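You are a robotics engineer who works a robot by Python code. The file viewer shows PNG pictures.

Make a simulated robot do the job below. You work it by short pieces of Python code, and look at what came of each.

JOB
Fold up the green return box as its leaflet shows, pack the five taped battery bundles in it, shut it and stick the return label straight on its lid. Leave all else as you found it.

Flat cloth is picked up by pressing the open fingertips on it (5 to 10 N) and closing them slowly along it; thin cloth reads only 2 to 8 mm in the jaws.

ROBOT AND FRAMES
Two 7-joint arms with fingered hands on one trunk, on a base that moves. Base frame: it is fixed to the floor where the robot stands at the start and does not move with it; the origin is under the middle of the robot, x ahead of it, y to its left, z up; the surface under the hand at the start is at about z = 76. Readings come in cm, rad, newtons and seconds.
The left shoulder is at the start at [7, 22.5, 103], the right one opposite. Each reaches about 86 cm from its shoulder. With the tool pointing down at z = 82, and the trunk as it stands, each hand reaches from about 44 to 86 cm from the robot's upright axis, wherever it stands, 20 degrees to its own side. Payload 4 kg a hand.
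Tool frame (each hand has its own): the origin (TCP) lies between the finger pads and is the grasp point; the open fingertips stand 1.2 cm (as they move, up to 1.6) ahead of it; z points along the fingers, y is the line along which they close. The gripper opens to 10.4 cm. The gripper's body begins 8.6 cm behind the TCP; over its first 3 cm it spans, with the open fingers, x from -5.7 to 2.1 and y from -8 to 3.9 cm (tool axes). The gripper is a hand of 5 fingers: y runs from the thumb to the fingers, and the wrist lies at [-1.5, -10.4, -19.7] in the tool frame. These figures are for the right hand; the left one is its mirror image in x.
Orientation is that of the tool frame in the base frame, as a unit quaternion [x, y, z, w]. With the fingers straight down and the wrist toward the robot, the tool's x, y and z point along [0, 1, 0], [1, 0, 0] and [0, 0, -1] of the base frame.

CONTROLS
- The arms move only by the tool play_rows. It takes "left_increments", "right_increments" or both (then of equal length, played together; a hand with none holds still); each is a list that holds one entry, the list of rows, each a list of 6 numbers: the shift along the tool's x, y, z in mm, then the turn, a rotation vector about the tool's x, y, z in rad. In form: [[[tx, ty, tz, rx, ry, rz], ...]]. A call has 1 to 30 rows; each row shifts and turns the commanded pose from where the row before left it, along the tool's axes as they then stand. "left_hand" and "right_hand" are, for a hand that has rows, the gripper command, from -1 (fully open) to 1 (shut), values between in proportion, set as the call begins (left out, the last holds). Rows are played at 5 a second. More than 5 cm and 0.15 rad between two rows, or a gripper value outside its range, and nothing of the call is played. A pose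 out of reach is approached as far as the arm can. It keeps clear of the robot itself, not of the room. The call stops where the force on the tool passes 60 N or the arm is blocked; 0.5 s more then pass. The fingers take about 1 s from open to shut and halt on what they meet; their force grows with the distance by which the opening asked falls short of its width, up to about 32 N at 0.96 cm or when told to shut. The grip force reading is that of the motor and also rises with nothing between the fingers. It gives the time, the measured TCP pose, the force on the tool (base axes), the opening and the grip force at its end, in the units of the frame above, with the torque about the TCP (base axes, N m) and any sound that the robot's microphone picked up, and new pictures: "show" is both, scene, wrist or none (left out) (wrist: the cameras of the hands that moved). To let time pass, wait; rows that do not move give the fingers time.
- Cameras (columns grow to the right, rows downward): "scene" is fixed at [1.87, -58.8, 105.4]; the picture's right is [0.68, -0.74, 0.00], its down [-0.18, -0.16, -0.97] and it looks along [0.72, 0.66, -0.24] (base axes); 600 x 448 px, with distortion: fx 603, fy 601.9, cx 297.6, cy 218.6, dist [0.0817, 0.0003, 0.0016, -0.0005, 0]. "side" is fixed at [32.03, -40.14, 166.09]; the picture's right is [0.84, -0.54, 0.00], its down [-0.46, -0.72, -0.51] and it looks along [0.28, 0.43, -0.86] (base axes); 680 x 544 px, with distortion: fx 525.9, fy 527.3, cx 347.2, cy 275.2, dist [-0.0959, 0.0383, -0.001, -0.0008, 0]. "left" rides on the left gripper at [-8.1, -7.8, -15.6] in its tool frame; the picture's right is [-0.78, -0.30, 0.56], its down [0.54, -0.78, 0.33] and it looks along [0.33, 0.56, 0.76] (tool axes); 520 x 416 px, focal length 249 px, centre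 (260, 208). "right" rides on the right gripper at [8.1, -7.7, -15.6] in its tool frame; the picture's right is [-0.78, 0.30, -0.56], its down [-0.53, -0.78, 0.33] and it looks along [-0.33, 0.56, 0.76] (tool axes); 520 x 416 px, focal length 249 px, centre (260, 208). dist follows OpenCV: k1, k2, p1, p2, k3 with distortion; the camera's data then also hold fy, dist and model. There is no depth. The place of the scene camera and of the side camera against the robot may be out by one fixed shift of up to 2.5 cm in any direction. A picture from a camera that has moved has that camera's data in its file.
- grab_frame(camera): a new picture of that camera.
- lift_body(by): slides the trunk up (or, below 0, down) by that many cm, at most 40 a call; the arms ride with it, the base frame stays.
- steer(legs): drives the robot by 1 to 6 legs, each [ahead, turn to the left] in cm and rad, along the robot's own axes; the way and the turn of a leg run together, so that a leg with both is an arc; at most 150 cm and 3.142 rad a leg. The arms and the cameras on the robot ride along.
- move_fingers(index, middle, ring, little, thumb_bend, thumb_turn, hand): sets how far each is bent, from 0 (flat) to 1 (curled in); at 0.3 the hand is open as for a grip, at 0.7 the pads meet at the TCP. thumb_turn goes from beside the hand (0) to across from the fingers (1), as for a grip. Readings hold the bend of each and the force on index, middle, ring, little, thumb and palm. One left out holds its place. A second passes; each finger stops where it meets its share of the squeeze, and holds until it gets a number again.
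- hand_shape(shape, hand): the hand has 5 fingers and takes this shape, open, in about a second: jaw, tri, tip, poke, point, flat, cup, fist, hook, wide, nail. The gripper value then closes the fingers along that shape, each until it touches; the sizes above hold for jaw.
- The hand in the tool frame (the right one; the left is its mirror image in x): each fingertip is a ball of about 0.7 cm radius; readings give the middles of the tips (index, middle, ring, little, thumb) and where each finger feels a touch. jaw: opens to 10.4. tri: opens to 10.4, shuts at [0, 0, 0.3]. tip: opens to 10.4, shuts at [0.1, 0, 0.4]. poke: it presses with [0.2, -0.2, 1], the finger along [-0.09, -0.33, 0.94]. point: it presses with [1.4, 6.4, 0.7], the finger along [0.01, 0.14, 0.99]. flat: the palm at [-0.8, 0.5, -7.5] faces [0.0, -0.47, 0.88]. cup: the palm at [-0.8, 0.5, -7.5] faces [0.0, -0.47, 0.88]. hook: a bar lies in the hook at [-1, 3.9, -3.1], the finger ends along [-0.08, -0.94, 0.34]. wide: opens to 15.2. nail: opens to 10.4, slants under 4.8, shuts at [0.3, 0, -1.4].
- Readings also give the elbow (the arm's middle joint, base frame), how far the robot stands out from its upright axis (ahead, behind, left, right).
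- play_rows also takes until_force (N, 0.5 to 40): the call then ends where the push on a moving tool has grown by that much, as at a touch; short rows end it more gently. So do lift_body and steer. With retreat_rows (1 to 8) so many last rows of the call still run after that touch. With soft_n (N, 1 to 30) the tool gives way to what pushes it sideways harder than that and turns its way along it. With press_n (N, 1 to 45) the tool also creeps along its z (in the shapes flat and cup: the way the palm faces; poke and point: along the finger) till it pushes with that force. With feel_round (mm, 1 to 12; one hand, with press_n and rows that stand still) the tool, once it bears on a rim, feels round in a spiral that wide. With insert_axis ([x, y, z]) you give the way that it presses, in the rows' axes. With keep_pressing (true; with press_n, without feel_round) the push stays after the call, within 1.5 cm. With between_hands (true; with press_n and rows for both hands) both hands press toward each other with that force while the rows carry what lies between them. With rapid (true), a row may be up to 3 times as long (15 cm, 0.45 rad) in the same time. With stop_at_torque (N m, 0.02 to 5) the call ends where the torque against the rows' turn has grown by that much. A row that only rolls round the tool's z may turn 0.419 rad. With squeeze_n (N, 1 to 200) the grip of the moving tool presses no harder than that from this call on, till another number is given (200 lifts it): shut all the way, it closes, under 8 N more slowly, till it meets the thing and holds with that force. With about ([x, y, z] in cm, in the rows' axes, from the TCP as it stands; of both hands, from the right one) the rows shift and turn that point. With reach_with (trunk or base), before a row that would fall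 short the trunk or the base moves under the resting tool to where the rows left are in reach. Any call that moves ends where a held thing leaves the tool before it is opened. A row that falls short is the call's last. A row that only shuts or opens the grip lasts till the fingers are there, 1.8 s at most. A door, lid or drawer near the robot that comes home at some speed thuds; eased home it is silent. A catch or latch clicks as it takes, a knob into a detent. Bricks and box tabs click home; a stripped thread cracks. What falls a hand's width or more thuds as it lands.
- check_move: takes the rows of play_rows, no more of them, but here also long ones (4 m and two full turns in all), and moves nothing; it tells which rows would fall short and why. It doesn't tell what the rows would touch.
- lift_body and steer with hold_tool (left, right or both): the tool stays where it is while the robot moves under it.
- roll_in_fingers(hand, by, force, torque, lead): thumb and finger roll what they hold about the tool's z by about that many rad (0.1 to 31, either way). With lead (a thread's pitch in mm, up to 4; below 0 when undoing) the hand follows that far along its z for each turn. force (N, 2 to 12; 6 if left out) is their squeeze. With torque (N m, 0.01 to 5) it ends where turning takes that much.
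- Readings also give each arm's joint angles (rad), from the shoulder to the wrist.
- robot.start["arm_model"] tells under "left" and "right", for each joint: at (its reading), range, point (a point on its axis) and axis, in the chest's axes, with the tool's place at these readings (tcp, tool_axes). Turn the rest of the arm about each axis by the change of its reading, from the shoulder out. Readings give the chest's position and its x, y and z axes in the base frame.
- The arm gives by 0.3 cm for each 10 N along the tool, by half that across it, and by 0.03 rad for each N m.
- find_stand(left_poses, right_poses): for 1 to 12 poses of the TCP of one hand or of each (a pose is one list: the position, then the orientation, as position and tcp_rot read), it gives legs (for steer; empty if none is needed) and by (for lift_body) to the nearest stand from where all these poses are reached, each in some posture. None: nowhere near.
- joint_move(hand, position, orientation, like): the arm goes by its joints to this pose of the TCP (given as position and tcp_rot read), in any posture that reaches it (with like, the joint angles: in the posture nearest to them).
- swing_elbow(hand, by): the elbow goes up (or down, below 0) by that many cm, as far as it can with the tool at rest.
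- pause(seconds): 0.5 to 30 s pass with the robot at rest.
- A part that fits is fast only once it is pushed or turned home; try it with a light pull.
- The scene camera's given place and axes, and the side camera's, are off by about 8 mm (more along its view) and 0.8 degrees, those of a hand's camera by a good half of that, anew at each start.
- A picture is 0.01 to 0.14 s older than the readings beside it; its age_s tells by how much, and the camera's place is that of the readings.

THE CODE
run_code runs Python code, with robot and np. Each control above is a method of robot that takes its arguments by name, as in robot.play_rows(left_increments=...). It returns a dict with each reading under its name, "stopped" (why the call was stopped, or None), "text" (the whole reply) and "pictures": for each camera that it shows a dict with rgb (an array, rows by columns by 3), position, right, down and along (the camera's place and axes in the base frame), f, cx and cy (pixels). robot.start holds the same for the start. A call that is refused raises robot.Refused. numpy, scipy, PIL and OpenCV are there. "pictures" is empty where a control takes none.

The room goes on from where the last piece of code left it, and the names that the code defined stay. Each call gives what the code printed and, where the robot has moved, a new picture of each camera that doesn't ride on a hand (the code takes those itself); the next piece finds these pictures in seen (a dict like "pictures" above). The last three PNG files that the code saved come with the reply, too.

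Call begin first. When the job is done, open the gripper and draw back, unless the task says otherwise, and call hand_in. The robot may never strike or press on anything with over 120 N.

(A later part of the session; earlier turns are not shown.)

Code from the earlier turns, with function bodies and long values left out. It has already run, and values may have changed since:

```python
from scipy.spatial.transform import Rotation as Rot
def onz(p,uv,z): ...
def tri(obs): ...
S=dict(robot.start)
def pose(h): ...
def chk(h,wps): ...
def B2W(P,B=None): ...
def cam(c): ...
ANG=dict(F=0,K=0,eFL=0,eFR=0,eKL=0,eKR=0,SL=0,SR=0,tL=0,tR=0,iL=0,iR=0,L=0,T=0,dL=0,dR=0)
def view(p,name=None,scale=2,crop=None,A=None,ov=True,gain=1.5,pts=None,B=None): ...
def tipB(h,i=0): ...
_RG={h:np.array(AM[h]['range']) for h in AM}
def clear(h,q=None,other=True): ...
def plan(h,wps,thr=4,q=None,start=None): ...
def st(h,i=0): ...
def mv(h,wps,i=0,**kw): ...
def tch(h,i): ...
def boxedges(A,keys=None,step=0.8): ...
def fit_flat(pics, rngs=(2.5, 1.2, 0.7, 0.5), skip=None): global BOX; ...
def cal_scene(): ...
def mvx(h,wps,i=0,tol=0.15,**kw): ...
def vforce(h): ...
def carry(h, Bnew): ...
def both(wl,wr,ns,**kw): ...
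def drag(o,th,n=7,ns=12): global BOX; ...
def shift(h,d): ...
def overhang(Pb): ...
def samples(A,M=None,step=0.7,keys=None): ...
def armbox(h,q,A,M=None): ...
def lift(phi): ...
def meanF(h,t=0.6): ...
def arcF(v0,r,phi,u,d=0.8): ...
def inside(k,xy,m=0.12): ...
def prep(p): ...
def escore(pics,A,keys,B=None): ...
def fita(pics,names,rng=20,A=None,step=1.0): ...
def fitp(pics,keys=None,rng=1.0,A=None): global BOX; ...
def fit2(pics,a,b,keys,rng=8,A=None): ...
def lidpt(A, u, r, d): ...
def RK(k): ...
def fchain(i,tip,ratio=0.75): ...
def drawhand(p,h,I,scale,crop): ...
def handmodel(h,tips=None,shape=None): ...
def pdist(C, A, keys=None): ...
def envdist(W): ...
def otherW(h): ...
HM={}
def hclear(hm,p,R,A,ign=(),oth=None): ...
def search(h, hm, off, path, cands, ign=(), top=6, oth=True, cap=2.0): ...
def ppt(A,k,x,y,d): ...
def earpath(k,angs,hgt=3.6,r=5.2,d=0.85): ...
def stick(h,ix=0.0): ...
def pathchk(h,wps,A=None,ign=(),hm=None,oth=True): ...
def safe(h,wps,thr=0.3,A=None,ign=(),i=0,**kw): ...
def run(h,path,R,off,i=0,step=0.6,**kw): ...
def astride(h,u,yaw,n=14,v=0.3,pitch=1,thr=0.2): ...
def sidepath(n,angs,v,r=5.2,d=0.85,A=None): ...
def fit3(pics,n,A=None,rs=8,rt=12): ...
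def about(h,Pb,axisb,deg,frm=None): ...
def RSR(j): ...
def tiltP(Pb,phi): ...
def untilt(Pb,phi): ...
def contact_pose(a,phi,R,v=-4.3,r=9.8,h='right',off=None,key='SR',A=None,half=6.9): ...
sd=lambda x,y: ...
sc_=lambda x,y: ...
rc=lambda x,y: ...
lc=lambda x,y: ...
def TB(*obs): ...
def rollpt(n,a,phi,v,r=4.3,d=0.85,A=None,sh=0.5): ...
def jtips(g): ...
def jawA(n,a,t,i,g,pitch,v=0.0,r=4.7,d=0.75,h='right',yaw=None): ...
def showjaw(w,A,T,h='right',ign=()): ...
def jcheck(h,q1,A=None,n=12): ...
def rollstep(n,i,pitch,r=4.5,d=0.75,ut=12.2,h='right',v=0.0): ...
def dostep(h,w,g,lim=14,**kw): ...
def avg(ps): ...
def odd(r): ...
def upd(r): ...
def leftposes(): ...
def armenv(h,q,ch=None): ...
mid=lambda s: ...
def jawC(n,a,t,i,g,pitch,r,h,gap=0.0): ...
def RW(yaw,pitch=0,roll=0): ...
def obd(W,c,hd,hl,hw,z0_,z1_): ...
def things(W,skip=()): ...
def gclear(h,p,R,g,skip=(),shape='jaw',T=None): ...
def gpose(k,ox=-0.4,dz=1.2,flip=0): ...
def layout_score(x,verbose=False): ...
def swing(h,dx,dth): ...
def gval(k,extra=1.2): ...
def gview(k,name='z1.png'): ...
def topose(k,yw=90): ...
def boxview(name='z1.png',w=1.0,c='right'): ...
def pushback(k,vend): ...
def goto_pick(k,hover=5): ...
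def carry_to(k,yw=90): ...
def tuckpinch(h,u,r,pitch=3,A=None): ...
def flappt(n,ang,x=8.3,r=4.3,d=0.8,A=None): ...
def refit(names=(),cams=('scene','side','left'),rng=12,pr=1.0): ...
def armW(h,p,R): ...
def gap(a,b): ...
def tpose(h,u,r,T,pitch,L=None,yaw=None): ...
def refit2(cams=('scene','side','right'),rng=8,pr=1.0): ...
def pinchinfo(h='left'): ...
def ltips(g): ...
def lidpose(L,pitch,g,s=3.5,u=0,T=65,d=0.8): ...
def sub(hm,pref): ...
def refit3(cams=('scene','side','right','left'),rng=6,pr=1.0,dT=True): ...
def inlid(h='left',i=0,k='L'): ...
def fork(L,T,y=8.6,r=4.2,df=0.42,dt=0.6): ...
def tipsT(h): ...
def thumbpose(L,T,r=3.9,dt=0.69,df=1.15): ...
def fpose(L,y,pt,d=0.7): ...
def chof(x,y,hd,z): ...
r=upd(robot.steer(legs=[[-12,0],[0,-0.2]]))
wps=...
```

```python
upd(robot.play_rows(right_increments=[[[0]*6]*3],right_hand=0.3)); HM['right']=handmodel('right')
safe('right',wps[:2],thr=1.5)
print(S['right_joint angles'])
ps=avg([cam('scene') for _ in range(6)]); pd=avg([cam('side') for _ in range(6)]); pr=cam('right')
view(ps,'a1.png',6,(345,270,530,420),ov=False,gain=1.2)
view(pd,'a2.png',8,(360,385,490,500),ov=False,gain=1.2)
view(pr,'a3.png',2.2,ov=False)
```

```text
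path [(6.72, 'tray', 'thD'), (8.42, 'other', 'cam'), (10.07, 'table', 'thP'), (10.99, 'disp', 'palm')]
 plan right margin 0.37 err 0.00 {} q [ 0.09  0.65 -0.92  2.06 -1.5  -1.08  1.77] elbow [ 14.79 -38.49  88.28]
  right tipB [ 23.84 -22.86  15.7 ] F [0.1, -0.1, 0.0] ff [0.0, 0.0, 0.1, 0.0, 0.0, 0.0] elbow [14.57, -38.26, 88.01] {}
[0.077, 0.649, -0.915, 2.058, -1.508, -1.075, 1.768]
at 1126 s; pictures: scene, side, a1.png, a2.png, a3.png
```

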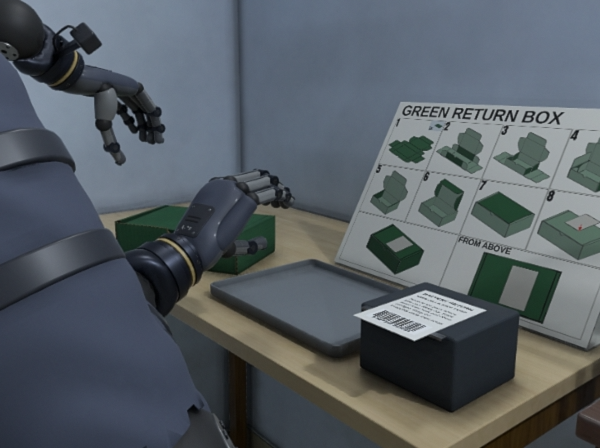

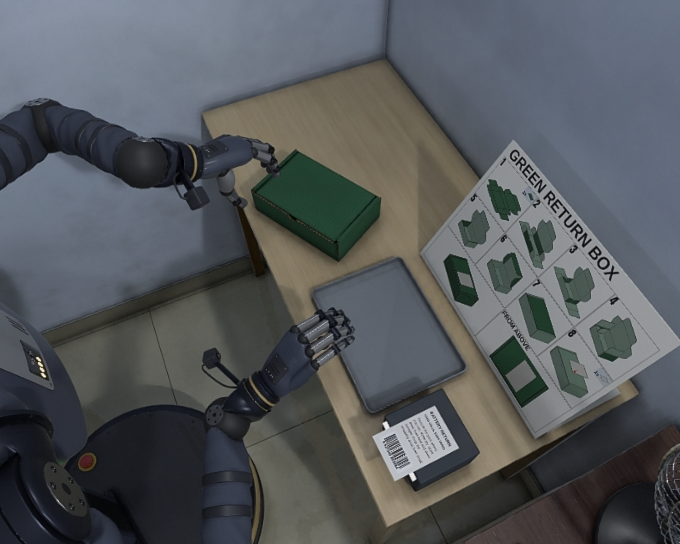

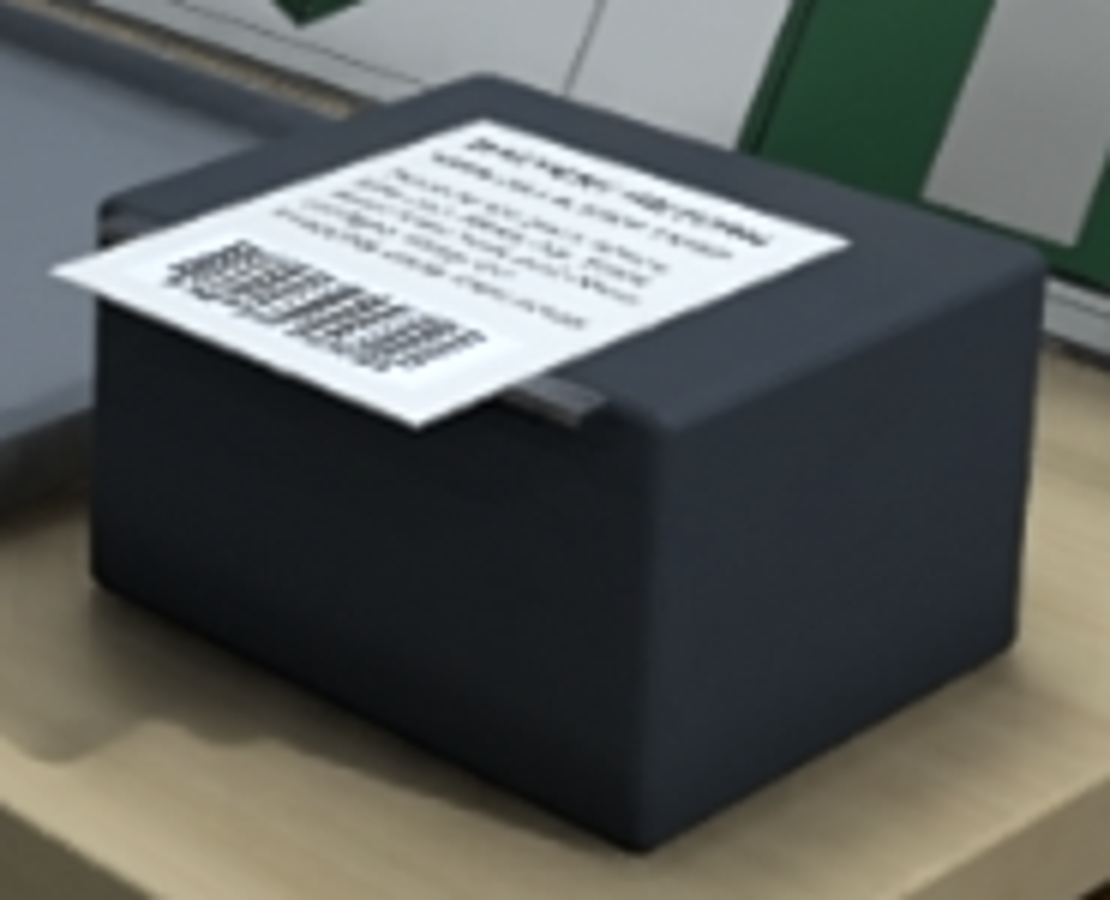

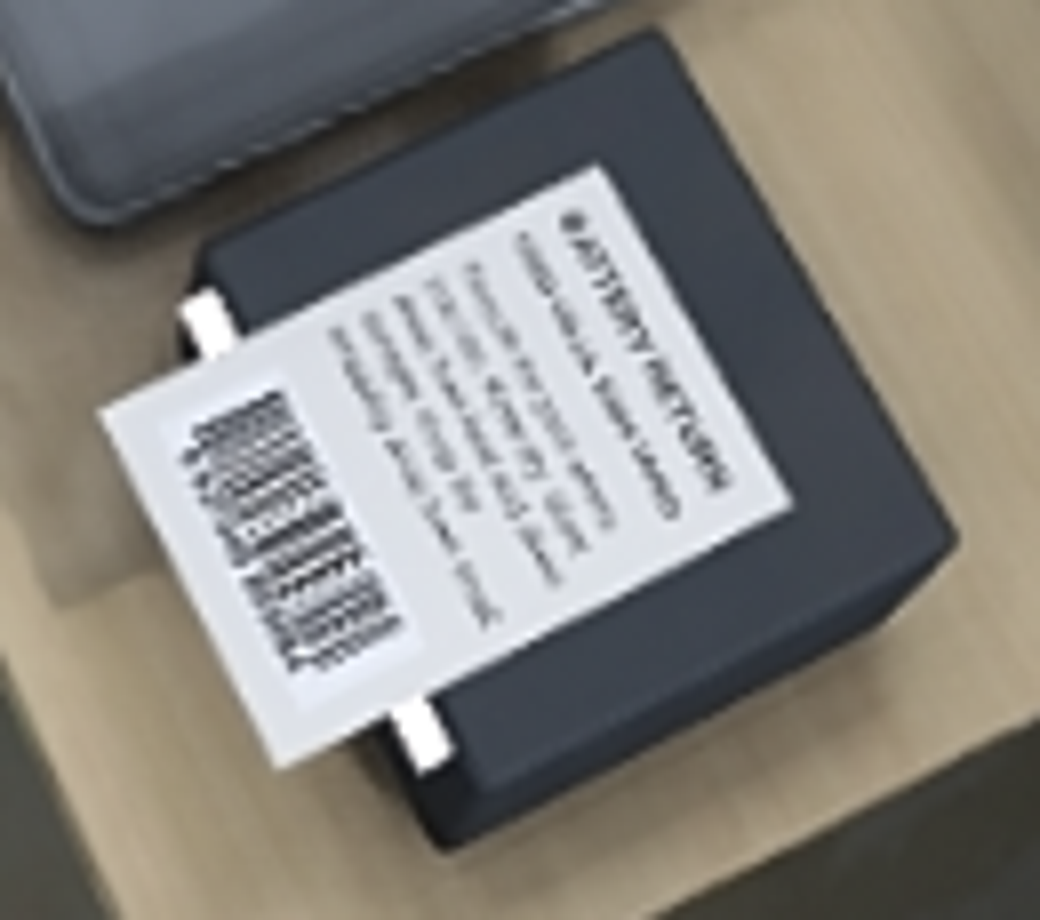

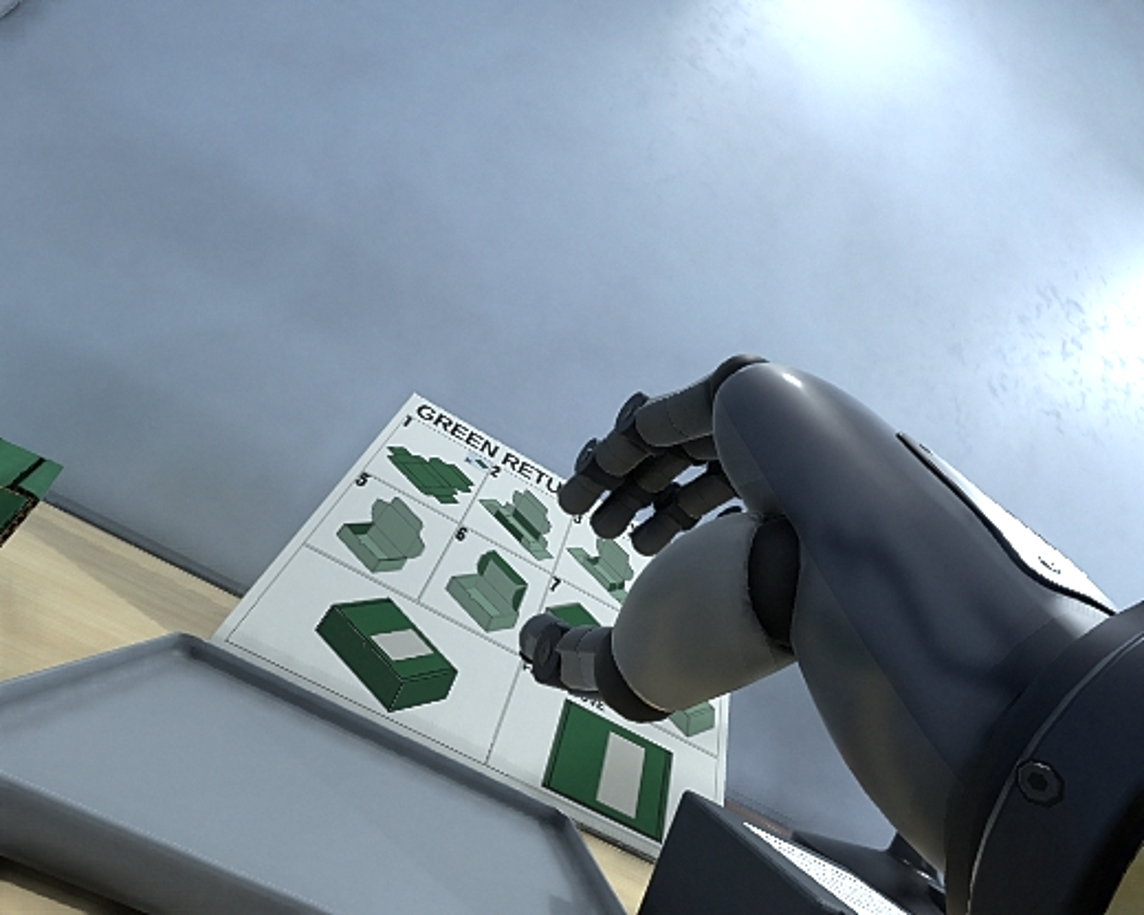

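```python
cs={'NL':((47,273),(95,410)),'NR':((414,430),(277,772)),'FR':((856,243),(795,505)),'FL':((484,118),(598,163)),'barR':((580,425),(420,775))}
LB={}
for k,(a,b) in cs.items():
    ua=(np.array(a)+0.5)/6-0.5+[345,270]; ub=(np.array(b)+0.5)/8-0.5+[360,385]
    try: res=tri([(ps,ua),(pd,ub)])
    except Exception as e: print(e); break
    LB[k]=res; print(k,res)
```

```text
NL (array([ 47.33, -24.53,  83.44]), [array([-1.7, -0.1]), array([1. , 0.4])])
NR (array([ 46.45, -32.16,  83.32]), [array([-2.1, -0.2]), array([1.1, 0.6])])
FR (array([ 57.86, -33.59,  83.41]), [array([-2.2, -0.1]), array([1.2, 0.7])])
FL (array([ 58.71, -25.93,  83.53]), [array([-1.7, -0.1]), array([1. , 0.5])])
barR (array([ 48.74, -33.66,  83.12]), [array([-2. , -0.2]), array([1. , 0.5])])
at 1126 s; pictures: none, as the robot has not moved
```

```python
LN=(LB['NL'][0]+LB['NR'][0])/2; LF_=(LB['FL'][0]+LB['FR'][0])/2; la=(LF_-LN); la[2]=0; la/=np.linalg.norm(la); lh=np.degrees(np.arctan2(la[1],la[0])); print(LN,lh)
RP=RW(lh,88)*Rot.from_euler('z',-4,degrees=True)
def lp(d,dz=0,dy=0): return (LN+la*d+np.array([-la[1],la[0],0])*dy+[0,0,dz]-RP.apply([-0.2,0,0.35]),RP)
wps=[(np.array([43,-15,86.5]),RW(-2,84,0)),(lp(-4.5,0.5,4)[0],RP),lp(-3.5)]
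pathchk('right',wps); plan('right',wps,thr=6); plan('right',wps+[lp(1.3)],thr=6)
print(hclear(HM['right'],*lp(1.3),ANG)[:4])
```

```text
[ 46.89 -28.35  83.38] -7.088438238989226
 path [(-0.01, 'disp', 'thD'), (3.48, 'table', 'thP'), (6.38, 'tray', 'thD'), (20.51, 'other', 'palm')]
 plan right margin 0.40 err 0.00 {'disp': (4.1, 'hand')} q [-0.21  0.94 -0.88  1.75 -1.9  -1.61  2.32] elbow [  9.19 -45.94  94.59]
 plan right margin 0.40 err 0.00 {'table': (3.4, 'hand'), 'disp': (-0.7, 'hand')} q [-0.11  0.91 -0.86  1.67 -1.85 -1.52  2.36] elbow [ 11.19 -45.17  93.74]
[(-0.93, 'disp', 'thP'), (1.99, 'table', 'thenar'), (6.43, 'tray', 'thD'), (24.52, 'leaf', 'thD')]
at 1126 s; pictures: none, as the robot has not moved
```

```python
for uv in [(387,526),(360,467),(330,395)]: print(onz(pd,np.array(uv,float),76.3))
RP=RW(lh,86)*Rot.from_euler('z',-4,degrees=True)
wps=[(np.array([43,-15,86.5]),RW(-2,84,0)),(lp(-4.5,0.5,4)[0],RP),lp(-3.5)]
r=mvx('right',wps,step=1.5,until_force=6)
print(pose('right')[0],lp(-3.5)[0],S['right_joint angles'])
def labpts(): return [LB[k][0] for k in ('NL','NR','FR','FL')]
pr=cam('right'); view(pr,'a1.png',3.5,(150,130,450,416),ov=False,pts=labpts()+[B2W(tipB('right',i)) for i in (0,1,4)])
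pd=cam('side'); view(pd,'a2.png',6,(310,385,490,530),ov=False,gain=1.2,pts=labpts()+[B2W(tipB('right',i)) for i in (0,1,2,4)])
ps=cam('scene'); view(ps,'a3.png',4,(250,230,530,448),ov=False,gain=1.3,pts=labpts()+[B2W(tipB('right',i)) for i in (0,1,2,4)])
```

```text
[ 42.59 -36.44  76.3 ]
[ 43.98 -26.4   76.3 ]
[ 46.28 -13.08  76.3 ]
  right tipB [ 39.55 -37.58   9.48] F [-0.7, 0.5, 0.2] ff [0.0, 0.0, 0.0, 0.0, 0.0, 0.0] elbow [9.19, -46.25, 95.11] {}
[ 43.19 -27.83  83.4 ] [ 43.09 -27.67  83.39] [-0.197, 0.953, -0.897, 1.768, -1.864, -1.595, 2.304]
at 1136 s; pictures: scene, side, a1.png, a2.png, a3.png
```

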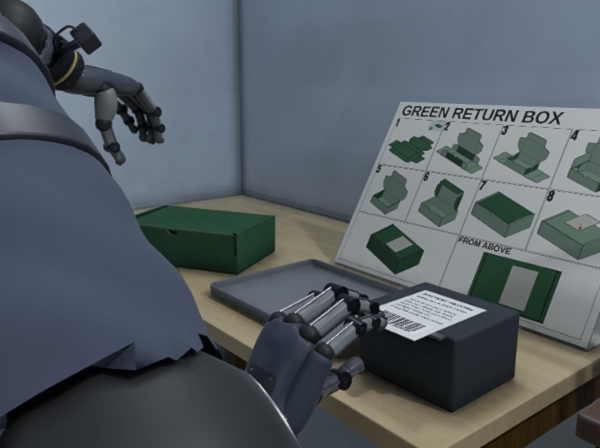

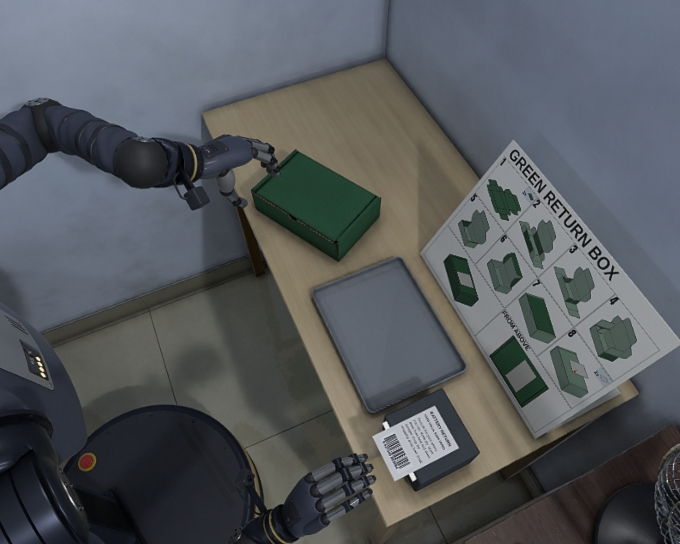

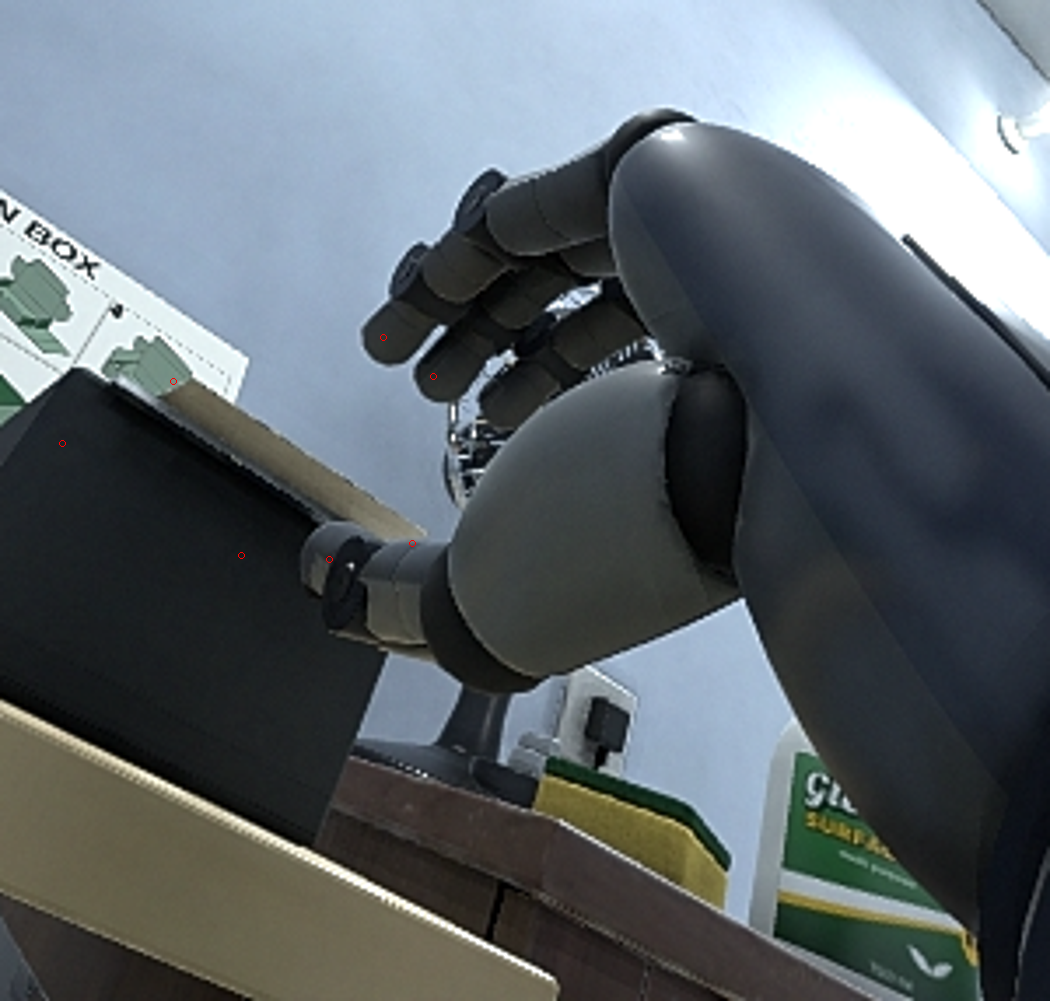

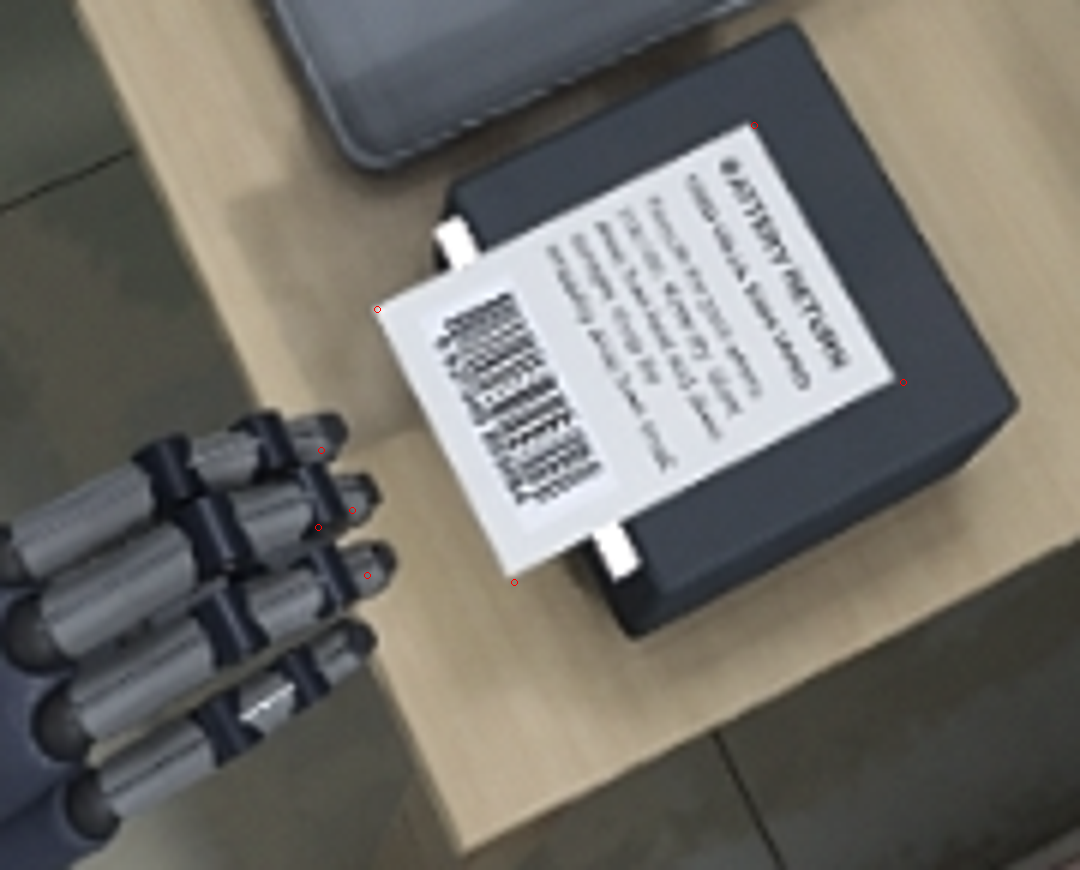

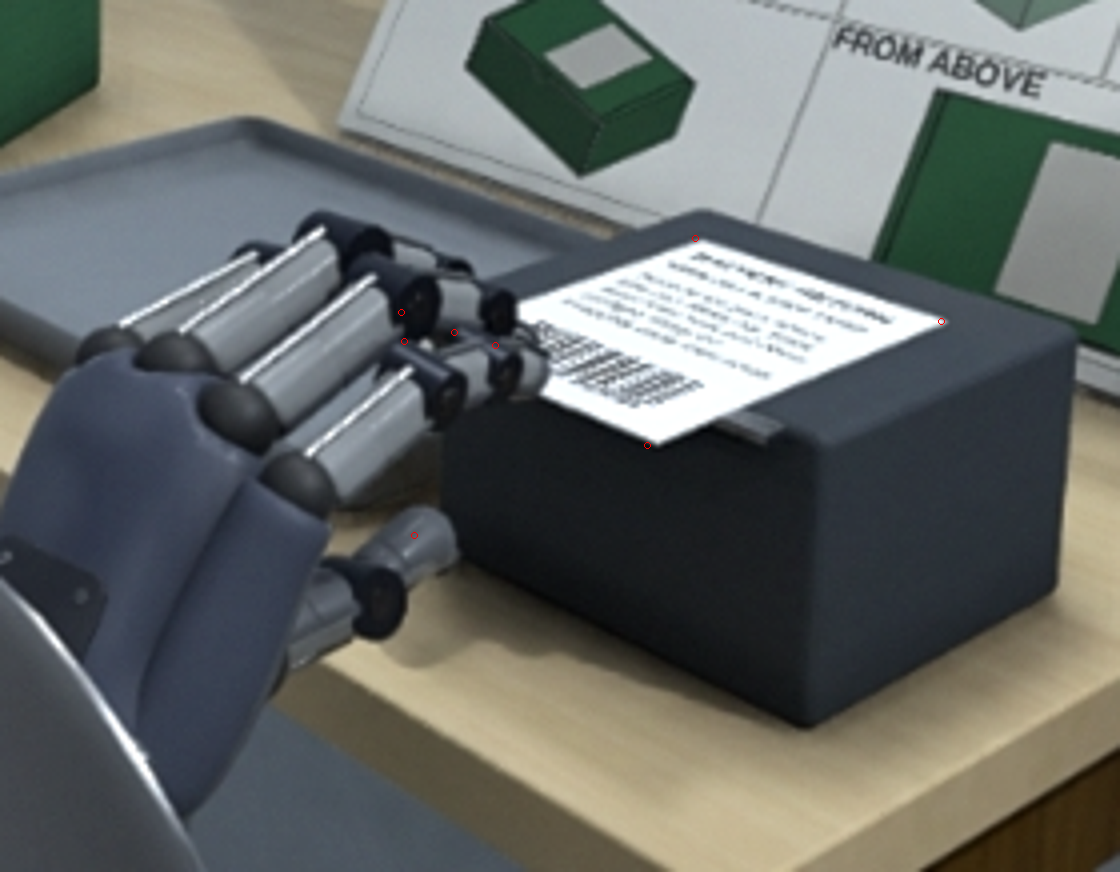

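```python
r=mv('right',[lp(-1,0.05,-0.2),lp(1.0,0.05,-0.2)],step=0.4,until_force=3)
print(pose('right')[0],lp(1.0,0.05,-0.2)[0])
def lview(pts=True):
    global pr,pd,ps
    tp=[B2W(tipB('right',i)) for i in (0,1,2,4)] if pts else None
    pr=cam('right'); view(pr,'a1.png',3.5,(110,130,410,416),ov=False,pts=tp)
    pd=cam('side'); view(pd,'a2.png',6,(310,385,490,530),ov=False,gain=1.2,pts=tp)
    ps=cam('scene'); view(ps,'a3.png',4,(250,230,530,448),ov=False,gain=1.3,pts=tp)
lview()
```

```text
right tipB [ 41.54 -33.73   9.55] F [0.7, 0.2, 0.0] ff [0.0, 0.1, 0.1, 0.0, 0.1, 0.0] elbow [11.09, -45.63, 94.68] {'table': (3.7, 'hand'), 'disp': (-0.4, 'hand')}
[ 47.48 -28.31  83.47] [ 47.54 -28.43  83.44]
at 1138 s; pictures: scene, side, a1.png, a2.png, a3.png
```

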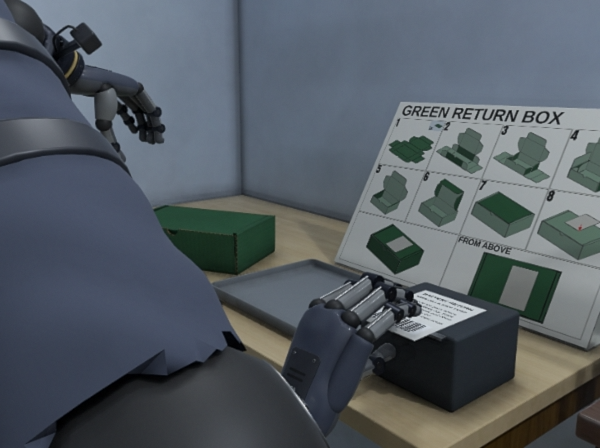

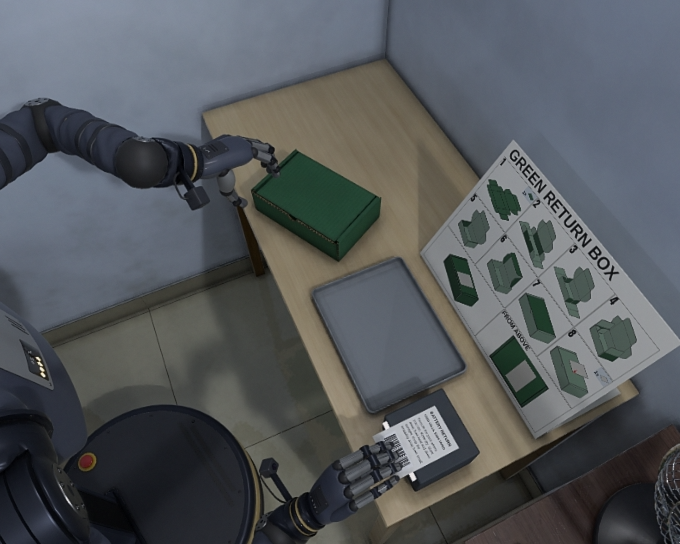

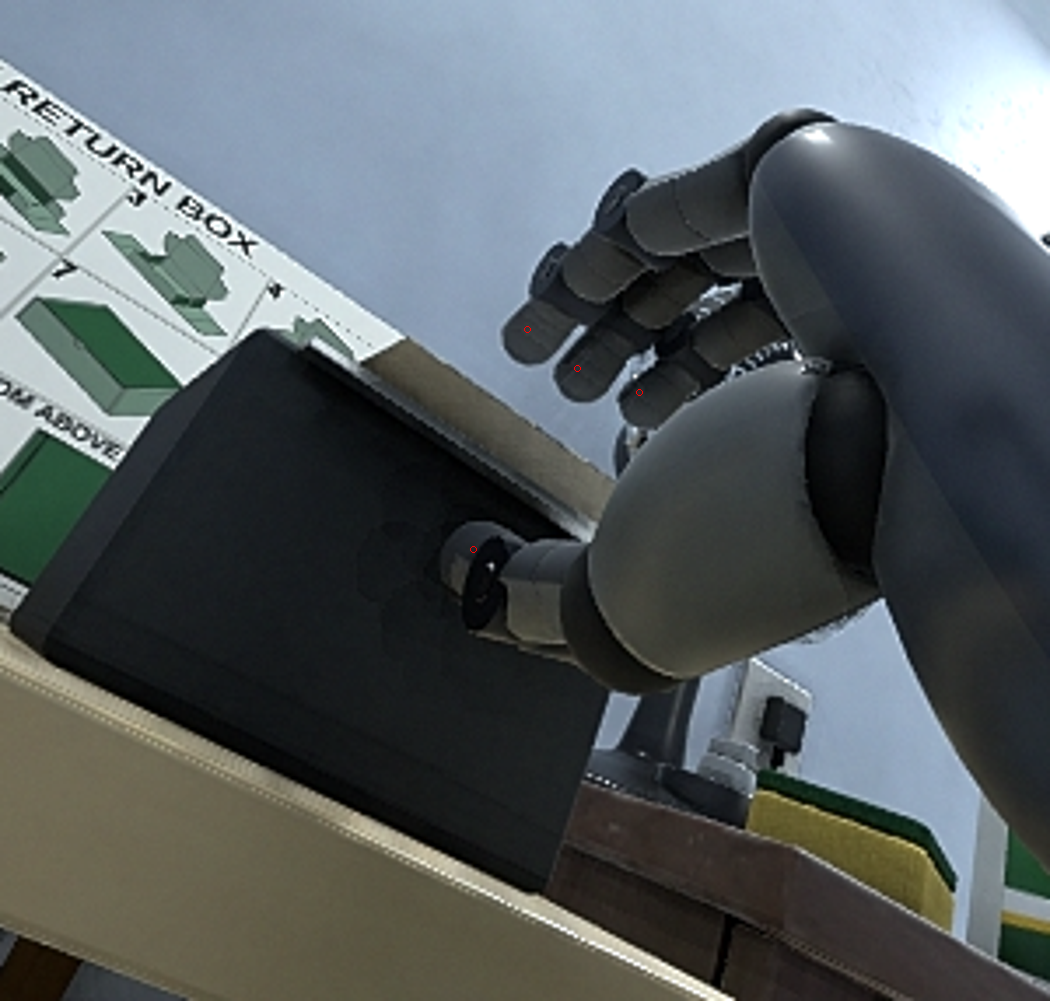

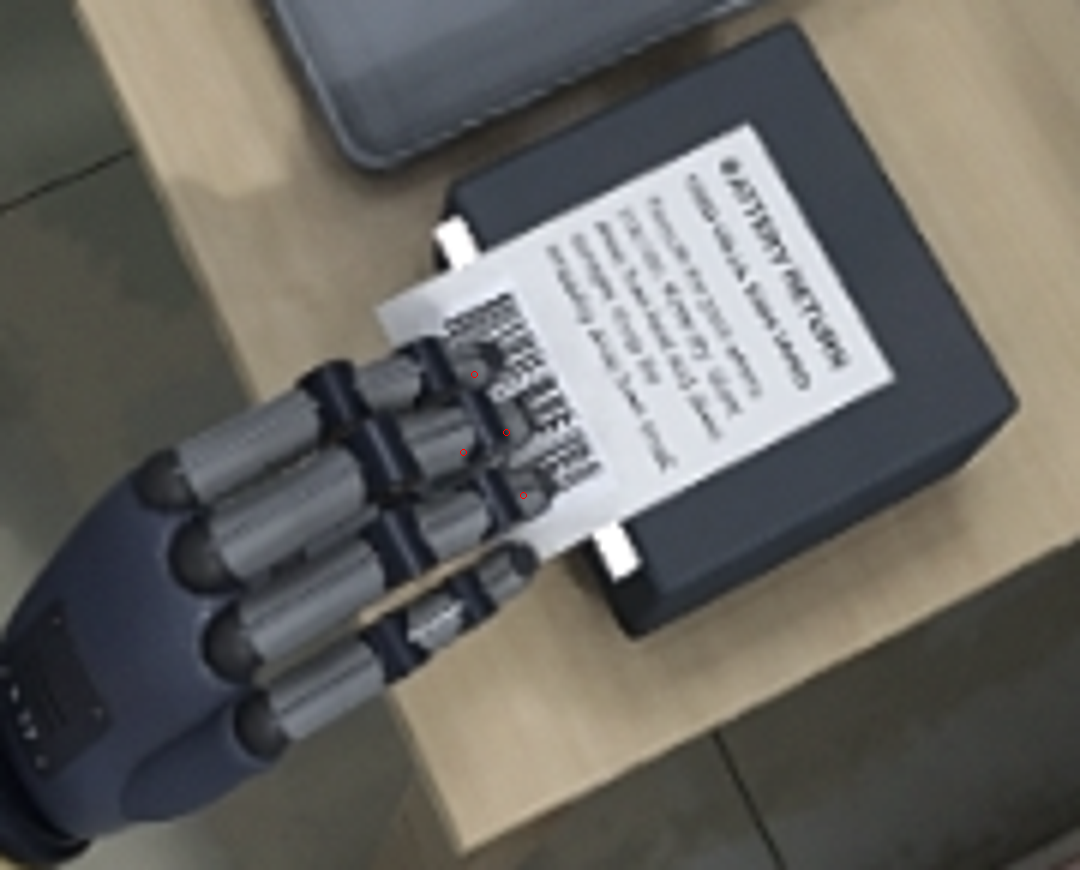

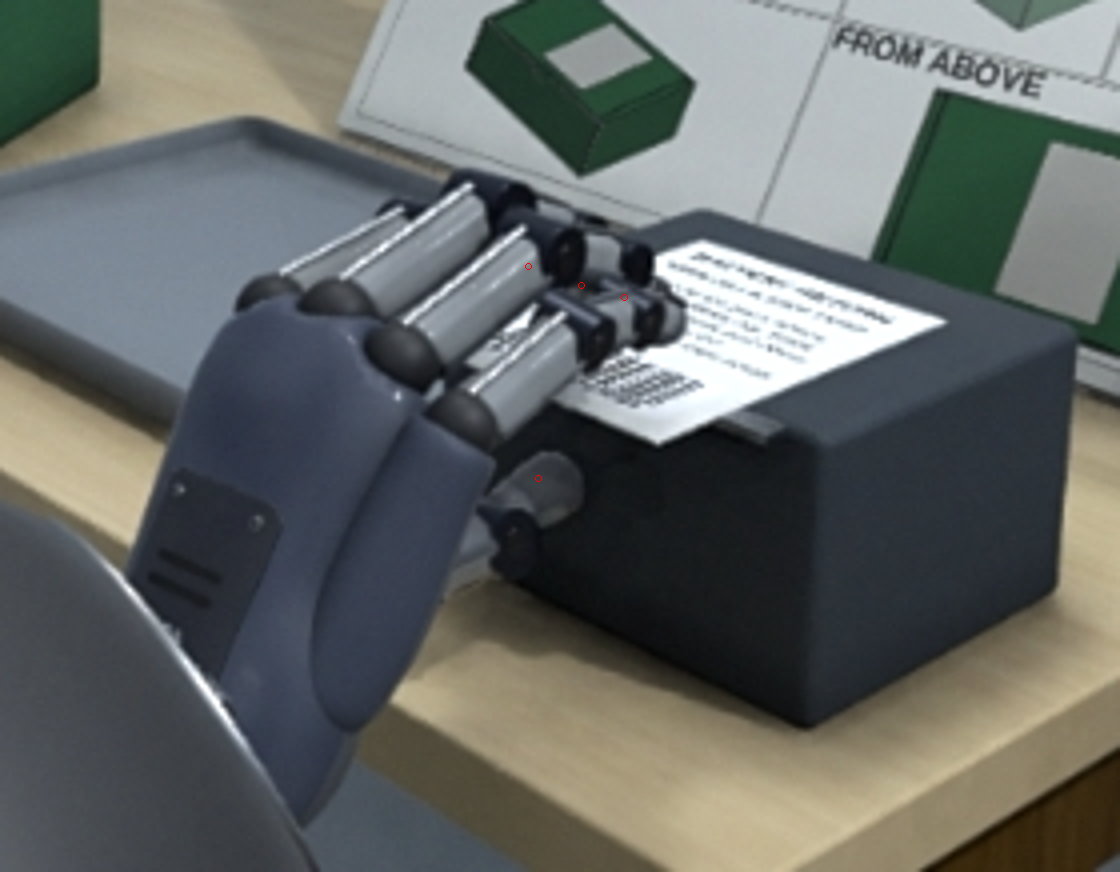

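```python
upd(robot.play_rows(right_increments=[[[0]*6]*3],right_hand=0.75,squeeze_n=7)); st('right')
pr=cam('right'); view(pr,'a0.png',3.5,(110,130,410,416),ov=False)
r=upd(robot.play_rows(right_increments=[[[0]*6]*8],right_hand=1,squeeze_n=7)); print(odd(r)); st('right'); print(S['right_opening'] if 'right_opening' in S else [k for k in S if 'right' in k])
print(tipsT('right').round(2)); HM['right']=handmodel('right')
lview(False)
```

```text
right tipB [ 41.55 -33.77   8.21] F [-0.4, 0.6, 1.0] ff [0.0, 0.1, 0.0, 0.0, 0.0, 0.0] elbow [11.09, -45.63, 94.68] {'table': (3.7, 'hand'), 'disp': (-0.4, 'hand')}
[]
  right tipB [ 41.58 -33.91   7.7 ] F [0.9, 0.2, 2.0] ff [3.8, 2.4, 2.1, 0.1, 5.7, 0.0] elbow [11.09, -45.63, 94.68] {'table': (3.8, 'hand'), 'disp': (-0.4, 'hand')}
['right_position', 'right_tcp_rot', 'right_contact_force', 'right_moment', 'right_grip_width', 'right_grasp_force', 'right_shape', 'right_bend', 'right_finger forces', 'right_fingertips', 'right_joint angles', 'right_elbow', "right joints allow a turn about the tool's z of", 'right_mean force', 'right_touch', 'stopped in row 15 (right hand)', 'stopped in row 9 (right hand)', 'right_still pressing with', 'stopped in row 11 (right hand)', 'stopped in row 8 (right hand)', 'stopped in row 16 (right hand)', 'stopped in row 12 (right hand)', 'stopped in row 13 (right hand)', 'stopped in row 7 (right hand)', 'stopped in row 5 (right hand)']
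[[ 0.55  0.6   0.36]
 [-1.03  0.49  0.34]
 [-2.82  0.36 -0.  ]
 [-4.28  0.27 -1.27]
 [ 0.01 -0.64  0.34]]
at 1142 s; pictures: scene, side, a1.png, a2.png, a3.png
```

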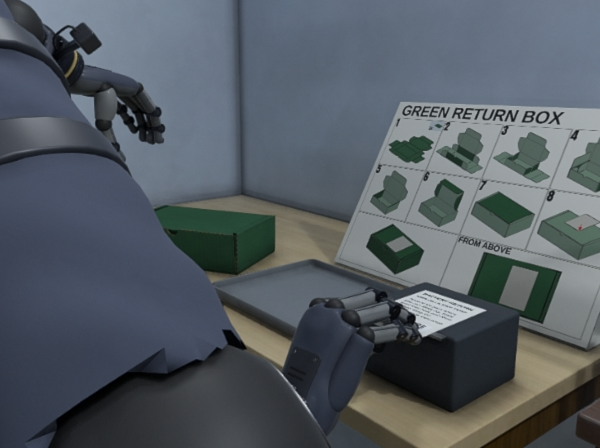

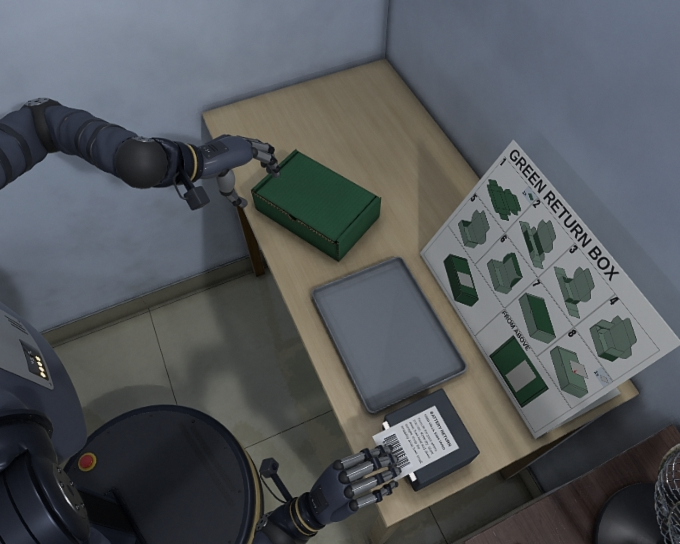

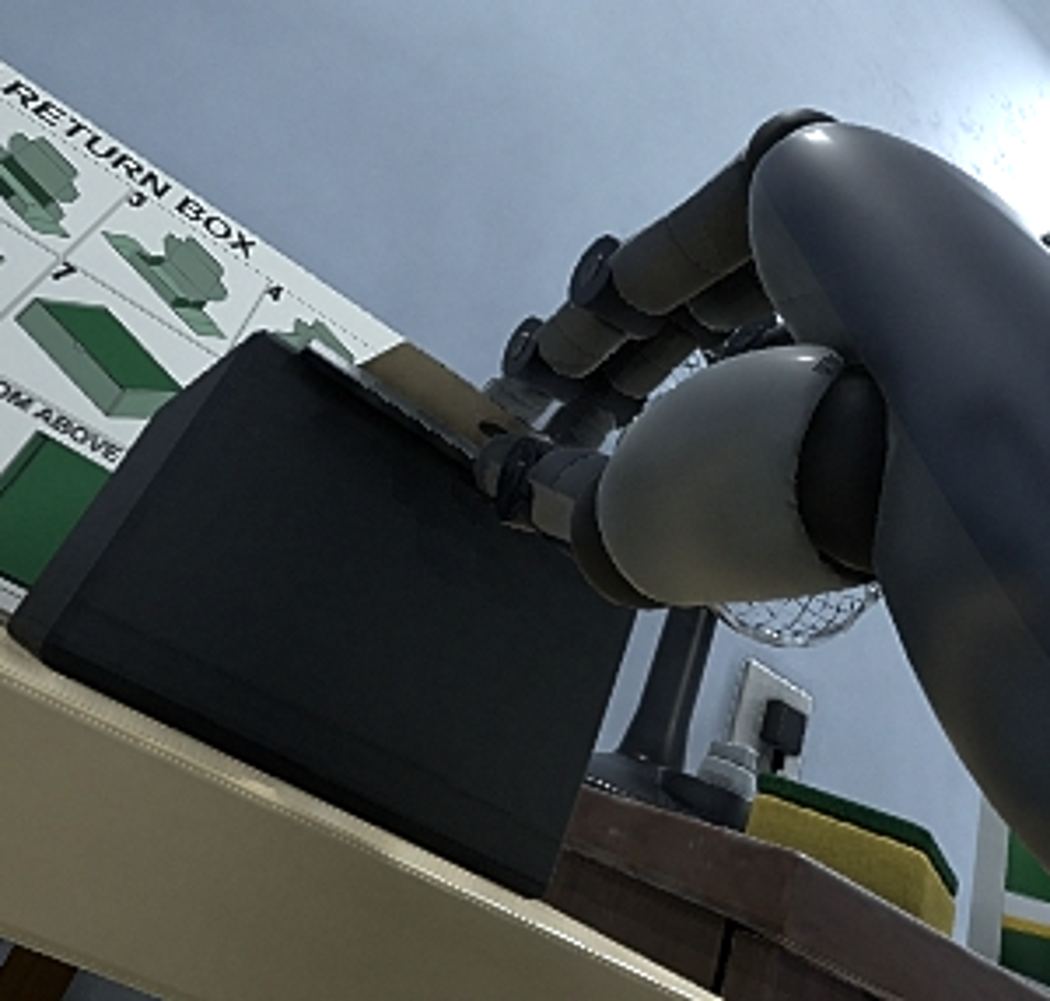

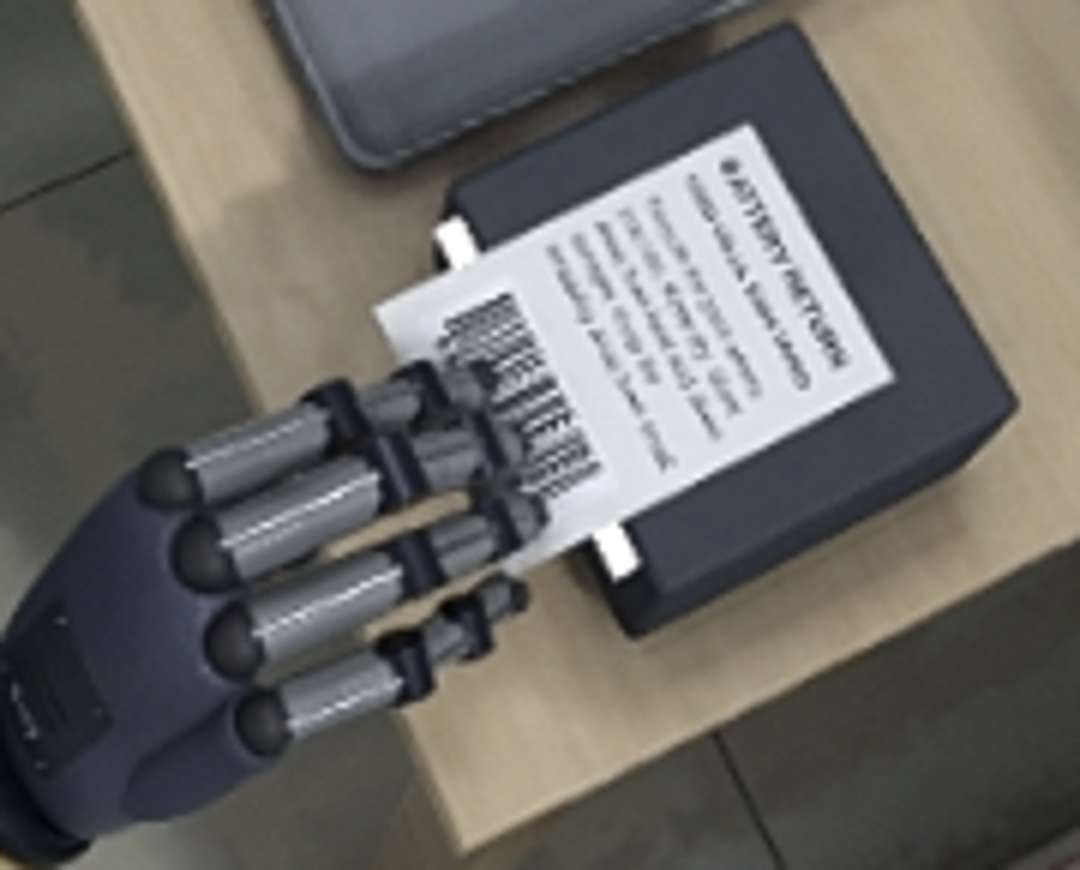

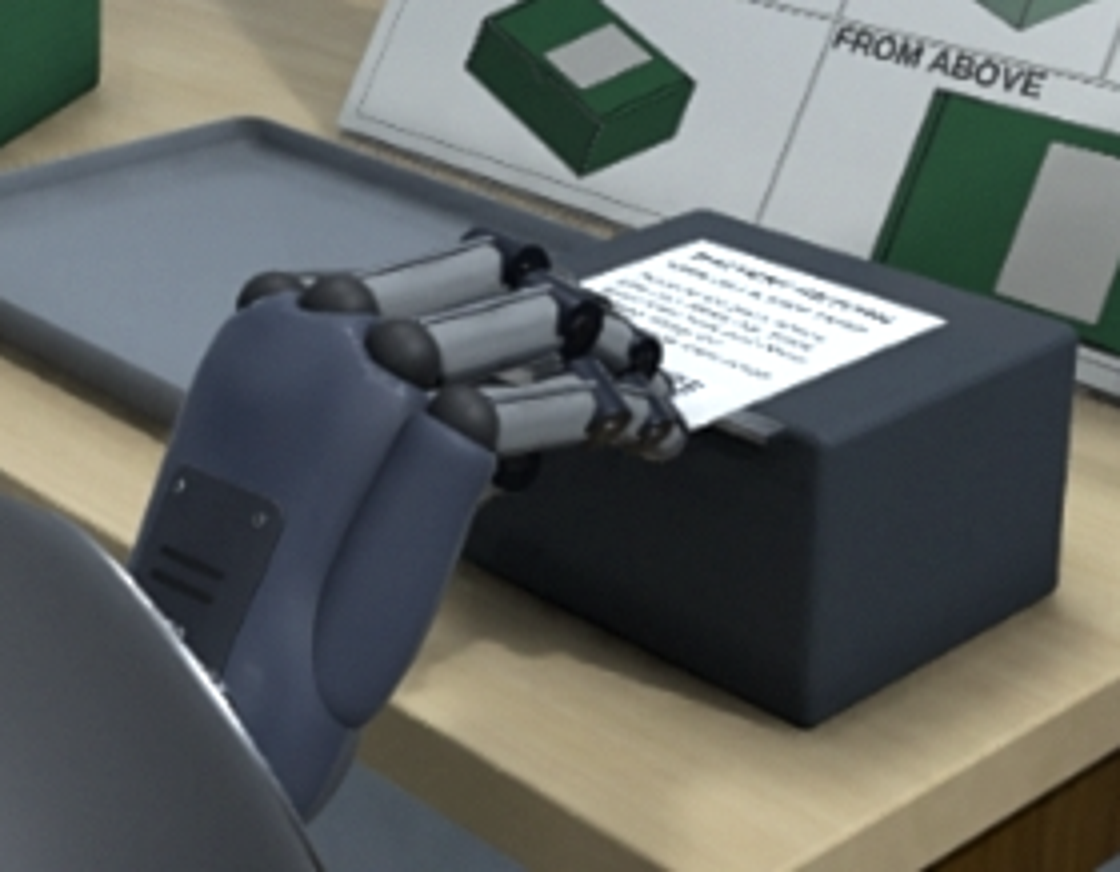

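```python
def wrel(h,d,**kw):
    p,R=pose(h); return mv(h,[(p+np.array(d),R)],**kw)
p0L=pose('right')
r=wrel('right',-la*0.6+[0,0,0.35],step=0.12,until_force=5)
r=upd(robot.pause(seconds=0.5)); st('right'); print(odd(r),S['right_moment'],pose('right')[0]-p0L[0])
lview(False)
```

```text
right tipB [ 41.17 -34.28   7.87] F [0.3, 0.3, -0.4] ff [3.9, 1.6, 0.9, 0.0, 6.3, 0.1] elbow [10.49, -45.73, 94.63] {'disp': (0.3, 'hand')}
  right tipB [ 41.18 -34.27   7.88] F [-0.5, 0.1, 0.5] ff [4.0, 1.7, 0.8, 0.1, 6.3, 0.1] elbow [10.49, -45.73, 94.63] {'disp': (0.2, 'hand')}
[] [0.0, 0.0, 0.0] [-0.48  0.25  0.18]
at 1144 s; pictures: scene, side, a1.png, a2.png, a3.png
```

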